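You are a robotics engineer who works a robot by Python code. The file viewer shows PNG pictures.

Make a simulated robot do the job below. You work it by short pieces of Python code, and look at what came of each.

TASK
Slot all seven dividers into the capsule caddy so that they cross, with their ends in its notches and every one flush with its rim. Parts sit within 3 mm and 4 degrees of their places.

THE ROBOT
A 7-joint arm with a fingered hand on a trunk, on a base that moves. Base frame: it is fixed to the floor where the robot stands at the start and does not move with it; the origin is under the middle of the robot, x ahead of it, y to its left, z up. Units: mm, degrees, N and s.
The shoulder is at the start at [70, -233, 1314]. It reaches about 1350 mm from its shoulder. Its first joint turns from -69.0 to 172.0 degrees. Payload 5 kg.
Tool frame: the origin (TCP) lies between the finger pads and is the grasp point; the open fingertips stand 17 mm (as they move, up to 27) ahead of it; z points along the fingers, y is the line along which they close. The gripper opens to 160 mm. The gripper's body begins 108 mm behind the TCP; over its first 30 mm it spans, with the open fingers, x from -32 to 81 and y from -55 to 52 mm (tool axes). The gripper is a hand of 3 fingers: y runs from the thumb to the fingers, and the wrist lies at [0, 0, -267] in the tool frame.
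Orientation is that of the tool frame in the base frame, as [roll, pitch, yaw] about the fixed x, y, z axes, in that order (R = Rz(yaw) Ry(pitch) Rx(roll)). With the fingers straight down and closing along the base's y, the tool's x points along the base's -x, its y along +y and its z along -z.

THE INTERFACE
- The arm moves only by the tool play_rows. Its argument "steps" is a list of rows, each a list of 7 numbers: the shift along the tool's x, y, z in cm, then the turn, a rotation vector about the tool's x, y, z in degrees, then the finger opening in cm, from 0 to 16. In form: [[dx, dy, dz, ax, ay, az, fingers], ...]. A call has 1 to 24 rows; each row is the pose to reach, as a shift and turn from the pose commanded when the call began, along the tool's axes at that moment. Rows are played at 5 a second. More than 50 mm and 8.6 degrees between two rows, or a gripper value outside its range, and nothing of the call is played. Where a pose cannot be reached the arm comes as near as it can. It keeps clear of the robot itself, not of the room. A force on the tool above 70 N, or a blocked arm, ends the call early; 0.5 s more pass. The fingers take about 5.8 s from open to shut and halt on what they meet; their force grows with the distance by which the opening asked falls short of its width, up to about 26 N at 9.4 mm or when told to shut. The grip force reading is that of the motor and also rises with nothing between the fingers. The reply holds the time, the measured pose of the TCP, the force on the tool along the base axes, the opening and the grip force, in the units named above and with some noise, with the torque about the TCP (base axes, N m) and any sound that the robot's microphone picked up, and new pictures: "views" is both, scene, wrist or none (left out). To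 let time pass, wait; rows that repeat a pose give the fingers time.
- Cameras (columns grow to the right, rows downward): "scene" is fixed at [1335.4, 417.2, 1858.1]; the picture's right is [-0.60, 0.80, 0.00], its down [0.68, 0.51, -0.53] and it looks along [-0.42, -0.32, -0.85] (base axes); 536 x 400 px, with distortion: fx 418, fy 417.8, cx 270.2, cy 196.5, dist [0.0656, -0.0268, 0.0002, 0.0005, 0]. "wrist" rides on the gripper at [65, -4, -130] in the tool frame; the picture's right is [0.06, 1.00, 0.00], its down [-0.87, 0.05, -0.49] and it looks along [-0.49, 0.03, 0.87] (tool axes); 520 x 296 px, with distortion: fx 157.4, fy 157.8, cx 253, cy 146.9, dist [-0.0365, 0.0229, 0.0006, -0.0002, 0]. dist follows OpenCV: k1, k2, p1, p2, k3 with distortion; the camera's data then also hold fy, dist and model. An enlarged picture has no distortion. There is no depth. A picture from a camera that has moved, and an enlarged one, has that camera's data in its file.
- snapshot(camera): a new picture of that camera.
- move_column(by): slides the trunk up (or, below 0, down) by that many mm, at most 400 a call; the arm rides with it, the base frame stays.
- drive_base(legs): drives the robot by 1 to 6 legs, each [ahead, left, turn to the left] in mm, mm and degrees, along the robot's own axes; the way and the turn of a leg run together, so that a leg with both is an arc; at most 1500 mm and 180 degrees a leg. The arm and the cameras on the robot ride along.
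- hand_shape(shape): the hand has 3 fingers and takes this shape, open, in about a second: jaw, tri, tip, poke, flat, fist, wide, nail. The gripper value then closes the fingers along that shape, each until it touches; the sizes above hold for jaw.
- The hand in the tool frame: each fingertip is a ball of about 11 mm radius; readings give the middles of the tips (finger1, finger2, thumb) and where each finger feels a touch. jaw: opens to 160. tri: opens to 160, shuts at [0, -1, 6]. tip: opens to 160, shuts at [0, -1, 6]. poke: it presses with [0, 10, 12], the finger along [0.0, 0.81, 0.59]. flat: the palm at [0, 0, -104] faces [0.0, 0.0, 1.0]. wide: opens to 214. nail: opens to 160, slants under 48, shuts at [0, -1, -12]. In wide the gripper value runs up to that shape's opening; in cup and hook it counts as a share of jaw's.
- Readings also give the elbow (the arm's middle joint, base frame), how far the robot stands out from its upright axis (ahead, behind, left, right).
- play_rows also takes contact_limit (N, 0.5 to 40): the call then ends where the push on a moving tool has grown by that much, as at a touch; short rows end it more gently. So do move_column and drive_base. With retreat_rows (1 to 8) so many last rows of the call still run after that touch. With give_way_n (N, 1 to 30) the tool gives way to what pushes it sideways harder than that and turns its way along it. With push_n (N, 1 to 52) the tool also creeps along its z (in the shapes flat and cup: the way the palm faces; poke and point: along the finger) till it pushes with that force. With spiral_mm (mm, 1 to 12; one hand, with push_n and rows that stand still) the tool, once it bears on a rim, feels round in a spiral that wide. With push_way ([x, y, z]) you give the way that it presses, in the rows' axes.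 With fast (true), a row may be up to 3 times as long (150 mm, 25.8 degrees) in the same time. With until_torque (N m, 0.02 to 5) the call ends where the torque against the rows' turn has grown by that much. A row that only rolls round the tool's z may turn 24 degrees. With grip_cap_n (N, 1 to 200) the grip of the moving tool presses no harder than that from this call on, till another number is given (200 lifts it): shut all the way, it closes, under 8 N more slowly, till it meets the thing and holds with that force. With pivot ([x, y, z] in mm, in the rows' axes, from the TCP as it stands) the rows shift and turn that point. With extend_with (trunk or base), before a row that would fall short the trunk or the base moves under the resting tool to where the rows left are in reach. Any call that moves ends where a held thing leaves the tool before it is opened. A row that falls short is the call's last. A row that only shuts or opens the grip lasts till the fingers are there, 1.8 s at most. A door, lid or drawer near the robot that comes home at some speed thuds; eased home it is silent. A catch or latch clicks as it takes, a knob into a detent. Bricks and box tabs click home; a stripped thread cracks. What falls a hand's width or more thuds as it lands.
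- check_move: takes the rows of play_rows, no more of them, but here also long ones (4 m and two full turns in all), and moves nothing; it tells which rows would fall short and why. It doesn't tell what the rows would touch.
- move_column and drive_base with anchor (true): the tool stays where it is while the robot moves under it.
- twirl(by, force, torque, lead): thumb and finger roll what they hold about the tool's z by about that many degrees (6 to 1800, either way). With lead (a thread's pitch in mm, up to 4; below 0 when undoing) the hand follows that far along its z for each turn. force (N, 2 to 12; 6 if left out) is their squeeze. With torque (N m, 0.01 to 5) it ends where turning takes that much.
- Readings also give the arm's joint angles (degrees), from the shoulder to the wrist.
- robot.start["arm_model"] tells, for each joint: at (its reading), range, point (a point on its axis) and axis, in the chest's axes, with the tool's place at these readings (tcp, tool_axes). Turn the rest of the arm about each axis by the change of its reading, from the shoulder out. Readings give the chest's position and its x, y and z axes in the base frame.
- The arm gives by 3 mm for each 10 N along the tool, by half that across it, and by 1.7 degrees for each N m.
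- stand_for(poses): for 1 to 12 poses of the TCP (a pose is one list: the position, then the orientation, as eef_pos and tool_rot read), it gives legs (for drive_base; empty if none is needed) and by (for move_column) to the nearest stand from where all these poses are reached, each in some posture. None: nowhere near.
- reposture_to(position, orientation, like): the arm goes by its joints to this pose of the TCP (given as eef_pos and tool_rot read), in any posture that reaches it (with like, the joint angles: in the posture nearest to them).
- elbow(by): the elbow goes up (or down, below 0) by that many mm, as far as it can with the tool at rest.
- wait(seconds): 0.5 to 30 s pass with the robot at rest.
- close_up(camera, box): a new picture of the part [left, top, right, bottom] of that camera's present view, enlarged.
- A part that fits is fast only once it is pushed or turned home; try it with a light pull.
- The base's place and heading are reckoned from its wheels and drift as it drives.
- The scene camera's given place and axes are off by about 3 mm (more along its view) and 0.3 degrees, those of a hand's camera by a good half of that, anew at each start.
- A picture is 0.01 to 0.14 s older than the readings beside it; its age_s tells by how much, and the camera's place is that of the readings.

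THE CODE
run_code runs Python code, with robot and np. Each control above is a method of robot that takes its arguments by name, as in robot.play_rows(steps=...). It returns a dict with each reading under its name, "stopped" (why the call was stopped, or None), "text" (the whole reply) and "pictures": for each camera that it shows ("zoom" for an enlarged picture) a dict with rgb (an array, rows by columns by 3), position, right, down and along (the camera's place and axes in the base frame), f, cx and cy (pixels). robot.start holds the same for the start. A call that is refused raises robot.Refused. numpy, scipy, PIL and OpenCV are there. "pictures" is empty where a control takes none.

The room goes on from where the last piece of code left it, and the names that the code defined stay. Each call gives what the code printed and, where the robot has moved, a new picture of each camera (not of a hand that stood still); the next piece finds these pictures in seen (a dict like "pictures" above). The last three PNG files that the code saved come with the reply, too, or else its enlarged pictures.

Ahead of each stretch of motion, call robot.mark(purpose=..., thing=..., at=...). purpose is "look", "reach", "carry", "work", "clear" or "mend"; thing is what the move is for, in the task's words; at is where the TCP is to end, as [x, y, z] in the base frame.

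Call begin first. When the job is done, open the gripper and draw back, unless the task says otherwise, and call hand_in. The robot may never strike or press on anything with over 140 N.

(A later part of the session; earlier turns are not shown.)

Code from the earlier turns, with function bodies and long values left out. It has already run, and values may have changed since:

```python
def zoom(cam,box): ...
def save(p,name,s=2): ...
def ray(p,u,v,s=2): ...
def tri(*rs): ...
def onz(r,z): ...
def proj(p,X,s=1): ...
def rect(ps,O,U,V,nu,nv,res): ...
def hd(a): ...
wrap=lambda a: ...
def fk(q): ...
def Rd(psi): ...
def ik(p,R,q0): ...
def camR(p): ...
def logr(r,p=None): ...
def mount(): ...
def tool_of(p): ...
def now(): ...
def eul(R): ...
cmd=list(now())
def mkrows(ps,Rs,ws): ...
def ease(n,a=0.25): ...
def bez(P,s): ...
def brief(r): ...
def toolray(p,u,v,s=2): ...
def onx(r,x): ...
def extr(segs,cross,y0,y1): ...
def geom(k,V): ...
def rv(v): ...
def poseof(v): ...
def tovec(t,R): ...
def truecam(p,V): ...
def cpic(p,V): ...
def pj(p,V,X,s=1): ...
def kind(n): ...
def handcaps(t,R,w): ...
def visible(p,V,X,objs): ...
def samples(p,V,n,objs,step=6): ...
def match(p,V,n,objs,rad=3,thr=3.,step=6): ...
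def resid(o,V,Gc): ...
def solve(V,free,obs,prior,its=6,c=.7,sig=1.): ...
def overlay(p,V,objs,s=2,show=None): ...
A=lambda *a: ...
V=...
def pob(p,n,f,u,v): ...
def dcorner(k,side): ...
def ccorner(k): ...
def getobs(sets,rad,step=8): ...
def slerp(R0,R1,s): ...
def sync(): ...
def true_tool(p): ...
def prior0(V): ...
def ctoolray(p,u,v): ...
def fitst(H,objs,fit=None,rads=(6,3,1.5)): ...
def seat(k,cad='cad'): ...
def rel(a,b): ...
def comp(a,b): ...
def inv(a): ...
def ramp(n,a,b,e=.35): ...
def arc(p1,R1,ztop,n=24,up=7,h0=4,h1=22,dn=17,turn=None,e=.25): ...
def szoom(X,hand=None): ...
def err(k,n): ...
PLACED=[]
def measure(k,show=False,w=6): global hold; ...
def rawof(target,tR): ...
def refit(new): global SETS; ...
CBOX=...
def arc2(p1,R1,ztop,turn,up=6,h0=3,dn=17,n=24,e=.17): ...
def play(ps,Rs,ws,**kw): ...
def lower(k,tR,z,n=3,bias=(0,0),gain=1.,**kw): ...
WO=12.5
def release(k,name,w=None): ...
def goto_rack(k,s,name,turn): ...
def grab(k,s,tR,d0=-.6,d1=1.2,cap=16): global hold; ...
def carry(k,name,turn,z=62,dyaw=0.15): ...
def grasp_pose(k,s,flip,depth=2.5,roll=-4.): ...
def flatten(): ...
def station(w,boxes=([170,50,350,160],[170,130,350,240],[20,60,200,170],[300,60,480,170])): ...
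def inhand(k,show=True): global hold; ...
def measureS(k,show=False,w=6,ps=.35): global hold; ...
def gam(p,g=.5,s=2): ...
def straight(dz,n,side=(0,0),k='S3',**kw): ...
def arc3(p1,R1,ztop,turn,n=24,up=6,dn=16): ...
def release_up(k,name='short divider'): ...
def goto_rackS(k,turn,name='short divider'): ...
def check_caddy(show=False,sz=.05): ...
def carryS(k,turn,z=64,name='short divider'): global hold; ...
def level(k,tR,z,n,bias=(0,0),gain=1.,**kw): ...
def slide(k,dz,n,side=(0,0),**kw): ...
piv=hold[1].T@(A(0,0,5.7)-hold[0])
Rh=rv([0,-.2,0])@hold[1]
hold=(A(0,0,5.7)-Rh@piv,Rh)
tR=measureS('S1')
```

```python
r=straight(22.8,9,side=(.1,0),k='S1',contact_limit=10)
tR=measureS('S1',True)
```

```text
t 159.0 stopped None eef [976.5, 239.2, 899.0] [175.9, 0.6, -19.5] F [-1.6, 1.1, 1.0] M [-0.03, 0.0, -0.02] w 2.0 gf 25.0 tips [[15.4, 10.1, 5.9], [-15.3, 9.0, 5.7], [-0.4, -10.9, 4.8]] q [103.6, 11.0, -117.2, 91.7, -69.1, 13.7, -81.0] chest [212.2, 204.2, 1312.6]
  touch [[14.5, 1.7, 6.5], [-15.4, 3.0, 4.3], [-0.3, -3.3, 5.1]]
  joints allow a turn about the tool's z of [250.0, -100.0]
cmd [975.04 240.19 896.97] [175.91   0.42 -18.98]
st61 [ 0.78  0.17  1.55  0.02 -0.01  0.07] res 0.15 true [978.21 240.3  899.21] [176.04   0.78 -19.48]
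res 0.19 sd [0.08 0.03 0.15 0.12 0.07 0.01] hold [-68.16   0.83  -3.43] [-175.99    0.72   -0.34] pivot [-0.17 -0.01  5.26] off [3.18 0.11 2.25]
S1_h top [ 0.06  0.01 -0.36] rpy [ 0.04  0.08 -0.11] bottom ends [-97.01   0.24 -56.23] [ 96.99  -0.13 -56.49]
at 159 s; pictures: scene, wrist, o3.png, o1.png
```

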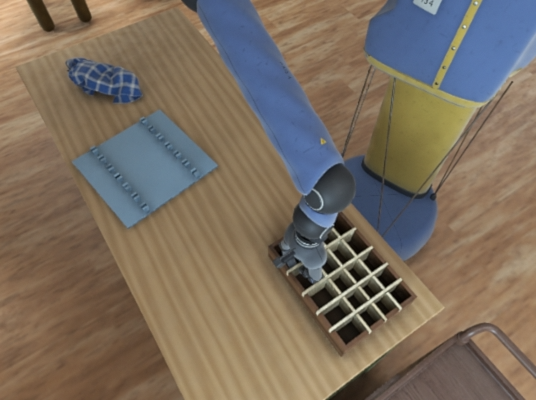

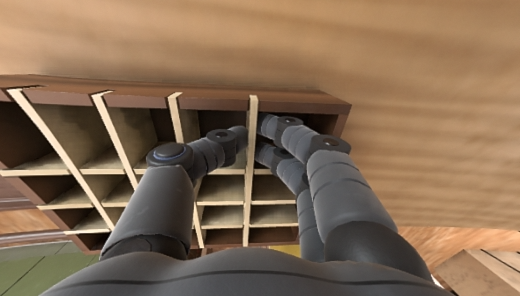

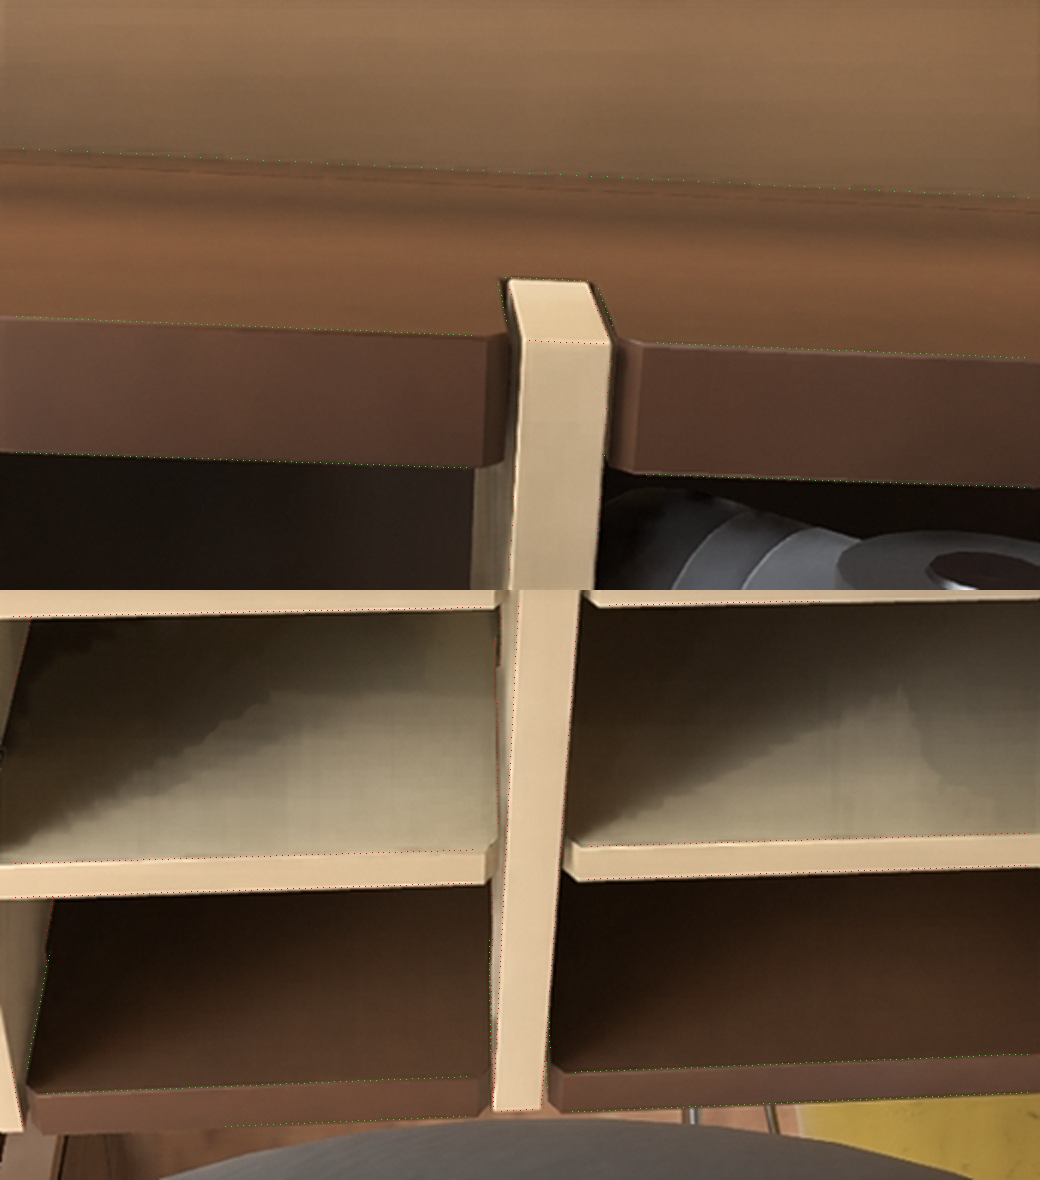

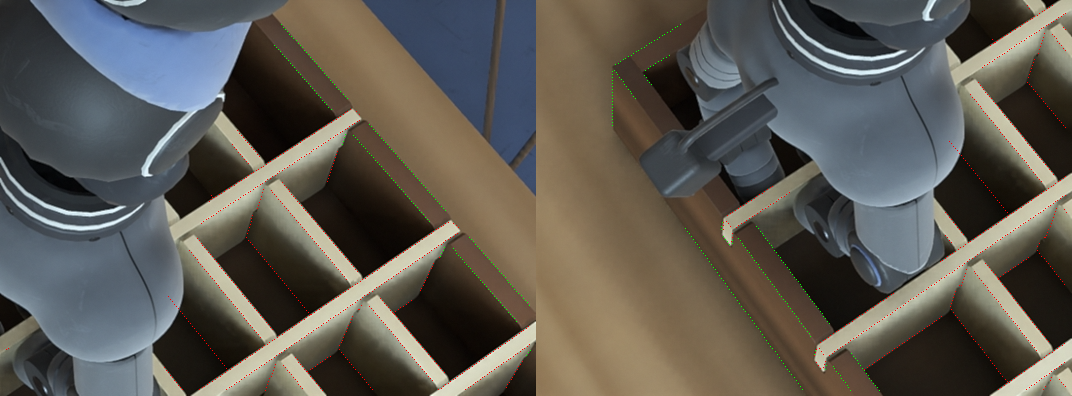

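```python
r=release_up('S1')
p1=A(900,50,1070);n=14
robot.mark(purpose='clear',thing='capsule caddy',at=p1.tolist())
sh=ramp(n,3,n);sz=ramp(n,0,n-3)
ps=cmd[0]+np.c_[sh,sh,sz]*(p1-cmd[0]);print((ps-cmd[0])[:5])
r=play(ps,slerp(cmd[1],Rd(-19),sh),np.r_[[WO]*4,np.linspace(18,66,n-4)],views='none')
Ss=[zoom('scene',list(b)) for b in CBOX];ob=['cad']+PLACED
H=station(66,([0,40,150,125],[0,110,150,195]));st=H[0]['st'];fitst(H,ob,rads=(8,4,2))
c0=V['cad'].copy()
def pr(V):
    r=[(V['cad']-c0)/A(3,3,.001,.001,.001,1),V[st]/A(.9,.9,.9,.1,.1,.1)]
    for m in PLACED:
        t,R=rel(seat(kind(m)),poseof(V[m]));r.append(np.r_[t,eul(R)]/A(3,3,5,3,3,3))
    return np.concatenate(r)
for rad in(3,1.5): e,S=solve(V,ob+[st],getobs([(p,ob,ob) for p in Ss+H],rad,5),pr,c=.5,its=4)
print(e,V['cad'])
for m in PLACED: err(kind(m),m)
save(zoom('scene',[258,200,428,360]),'f1.png');save(zoom('wrist',[0,70,170,180]),'f2.png')
```

```text
t 160.1 stopped None eef [976.2, 239.4, 898.7] [175.9, 0.6, -19.6] F [-0.5, -1.1, -0.2] M [-0.03, -0.01, -0.01] w 12.4 gf 0.1 tips [[15.2, 15.9, 5.6], [-13.9, 16.5, 6.1], [-0.3, -17.6, 4.2]] q [103.6, 11.0, -117.2, 91.7, -69.1, 13.7, -81.0] chest [212.3, 204.2, 1312.6]
  mean force [-0.58, 0.19, 0.74]
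  joints allow a turn about the tool's z of [250.0, -100.0]
cmd [975.04 240.19 896.97] [175.91   0.42 -18.98]
[[  0.     0.     3.14]
 [  0.     0.    12.56]
 [  0.     0.    28.26]
 [ -1.36  -3.45  50.24]
 [ -5.45 -13.81  74.42]]
t 163.4 stopped None eef [901.6, 50.4, 1071.9] [179.7, 0.0, -19.5] F [0.3, 0.1, -0.2] M [-0.01, 0.0, -0.02] w 65.4 gf 0.0 tips [[15.4, 42.8, 5.9], [-14.5, 42.8, 6.7], [0.2, -45.1, 4.8]] q [121.6, 33.8, -118.3, 114.5, -71.0, 19.3, -83.0] chest [210.3, 203.7, 1312.7]
  joints allow a turn about the tool's z of [250.0, -90.0]
cmd [ 900.   50. 1070.] [180.   0. -19.]
st62 [ 1.27  0.16 -0.38  0.08 -0.17  0.02] res 0.17 true [ 902.25   50.71 1071.05] [179.84  -0.08 -19.45]
0.17575077086617022 [935.22 324.88 903.98   0.    -0.   -18.98]
L2_p top [ 0.21 -0.06 -0.02] rpy [ 0.12 -0.01  0.06] bottom ends [-138.78   -0.09  -56.04] [139.22   0.19 -55.99]
L0_p top [ 0.31 -0.03 -0.05] rpy [ 0.09 -0.01  0.1 ] bottom ends [-138.68   -0.18  -56.07] [139.32   0.3  -56.03]
L1_p top [ 0.34  0.04 -0.05] rpy [0.09 0.04 0.15] bottom ends [-138.7    -0.24  -55.95] [139.3    0.5  -56.15]
S3_p top [-0.52 -0.13  0.01] rpy [-0.4  -0.02 -0.09] bottom ends [-97.5   -0.38 -56.03] [ 96.5   -0.67 -55.96]
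S0_p top [-0.42  0.24 -0.  ] rpy [-0.16 -0.01 -0.02] bottom ends [-97.41   0.13 -56.01] [ 96.59   0.05 -55.99]
S2_p top [ 0.59 -0.05  0.06] rpy [-0.15 -0.02 -0.04] bottom ends [-96.39  -0.14 -55.97] [ 97.61  -0.26 -55.9 ]
S1_p top [0.66 0.2  0.1 ] rpy [-0.   -0.05 -0.15] bottom ends [-96.29   0.45 -55.99] [ 97.71  -0.06 -55.8 ]
at 163 s; pictures: scene, wrist, f1.png, f2.png
```

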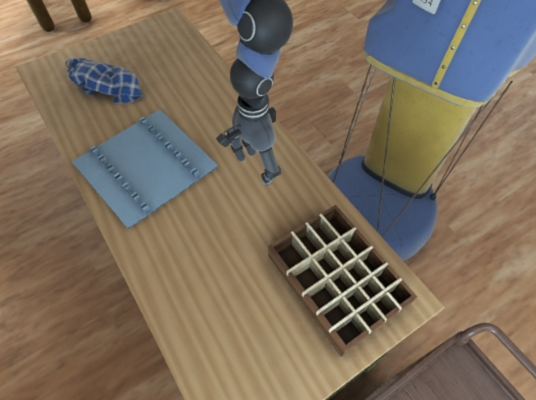

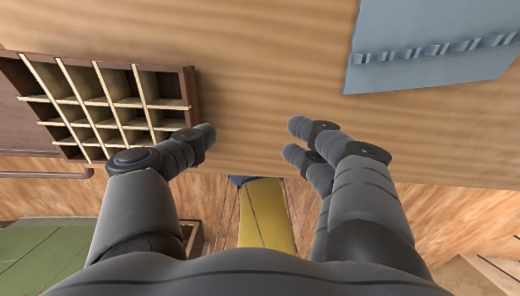

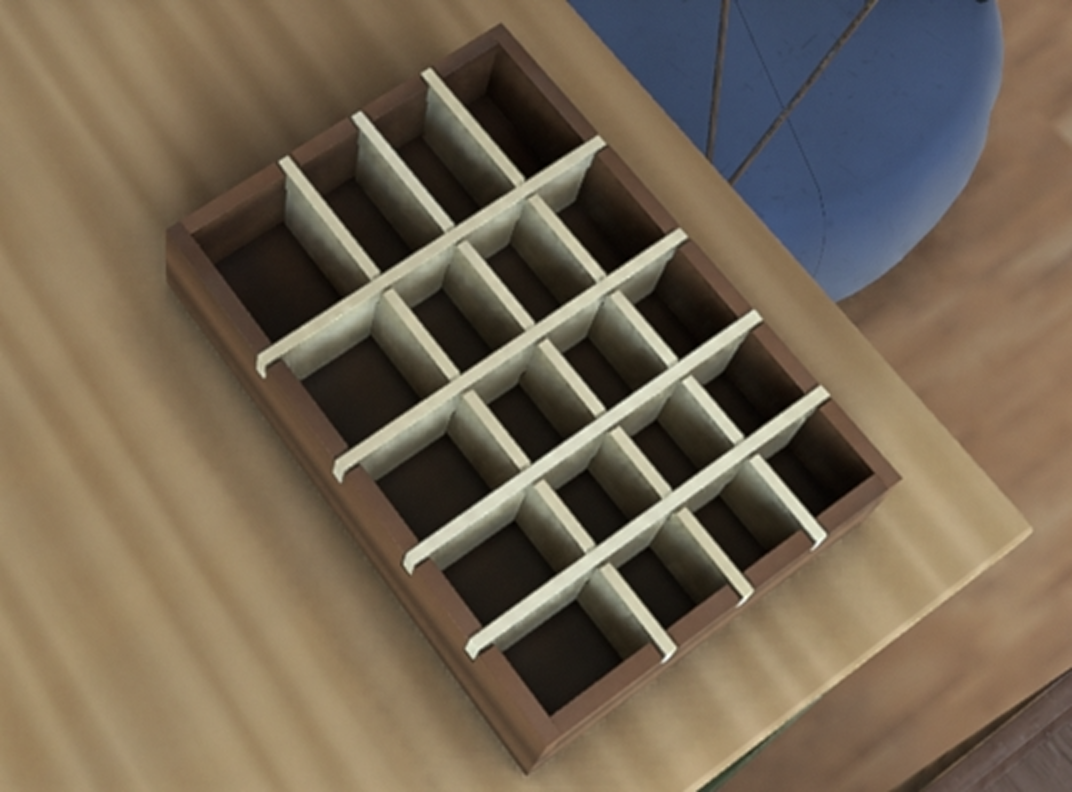

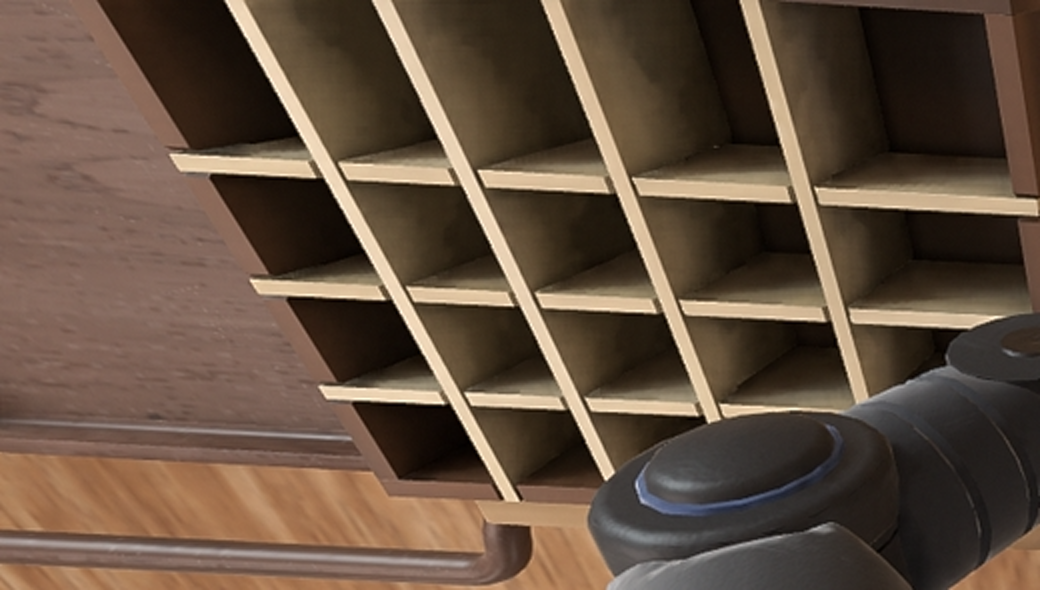

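Request:
hand_in()

```text
Handed in.
```

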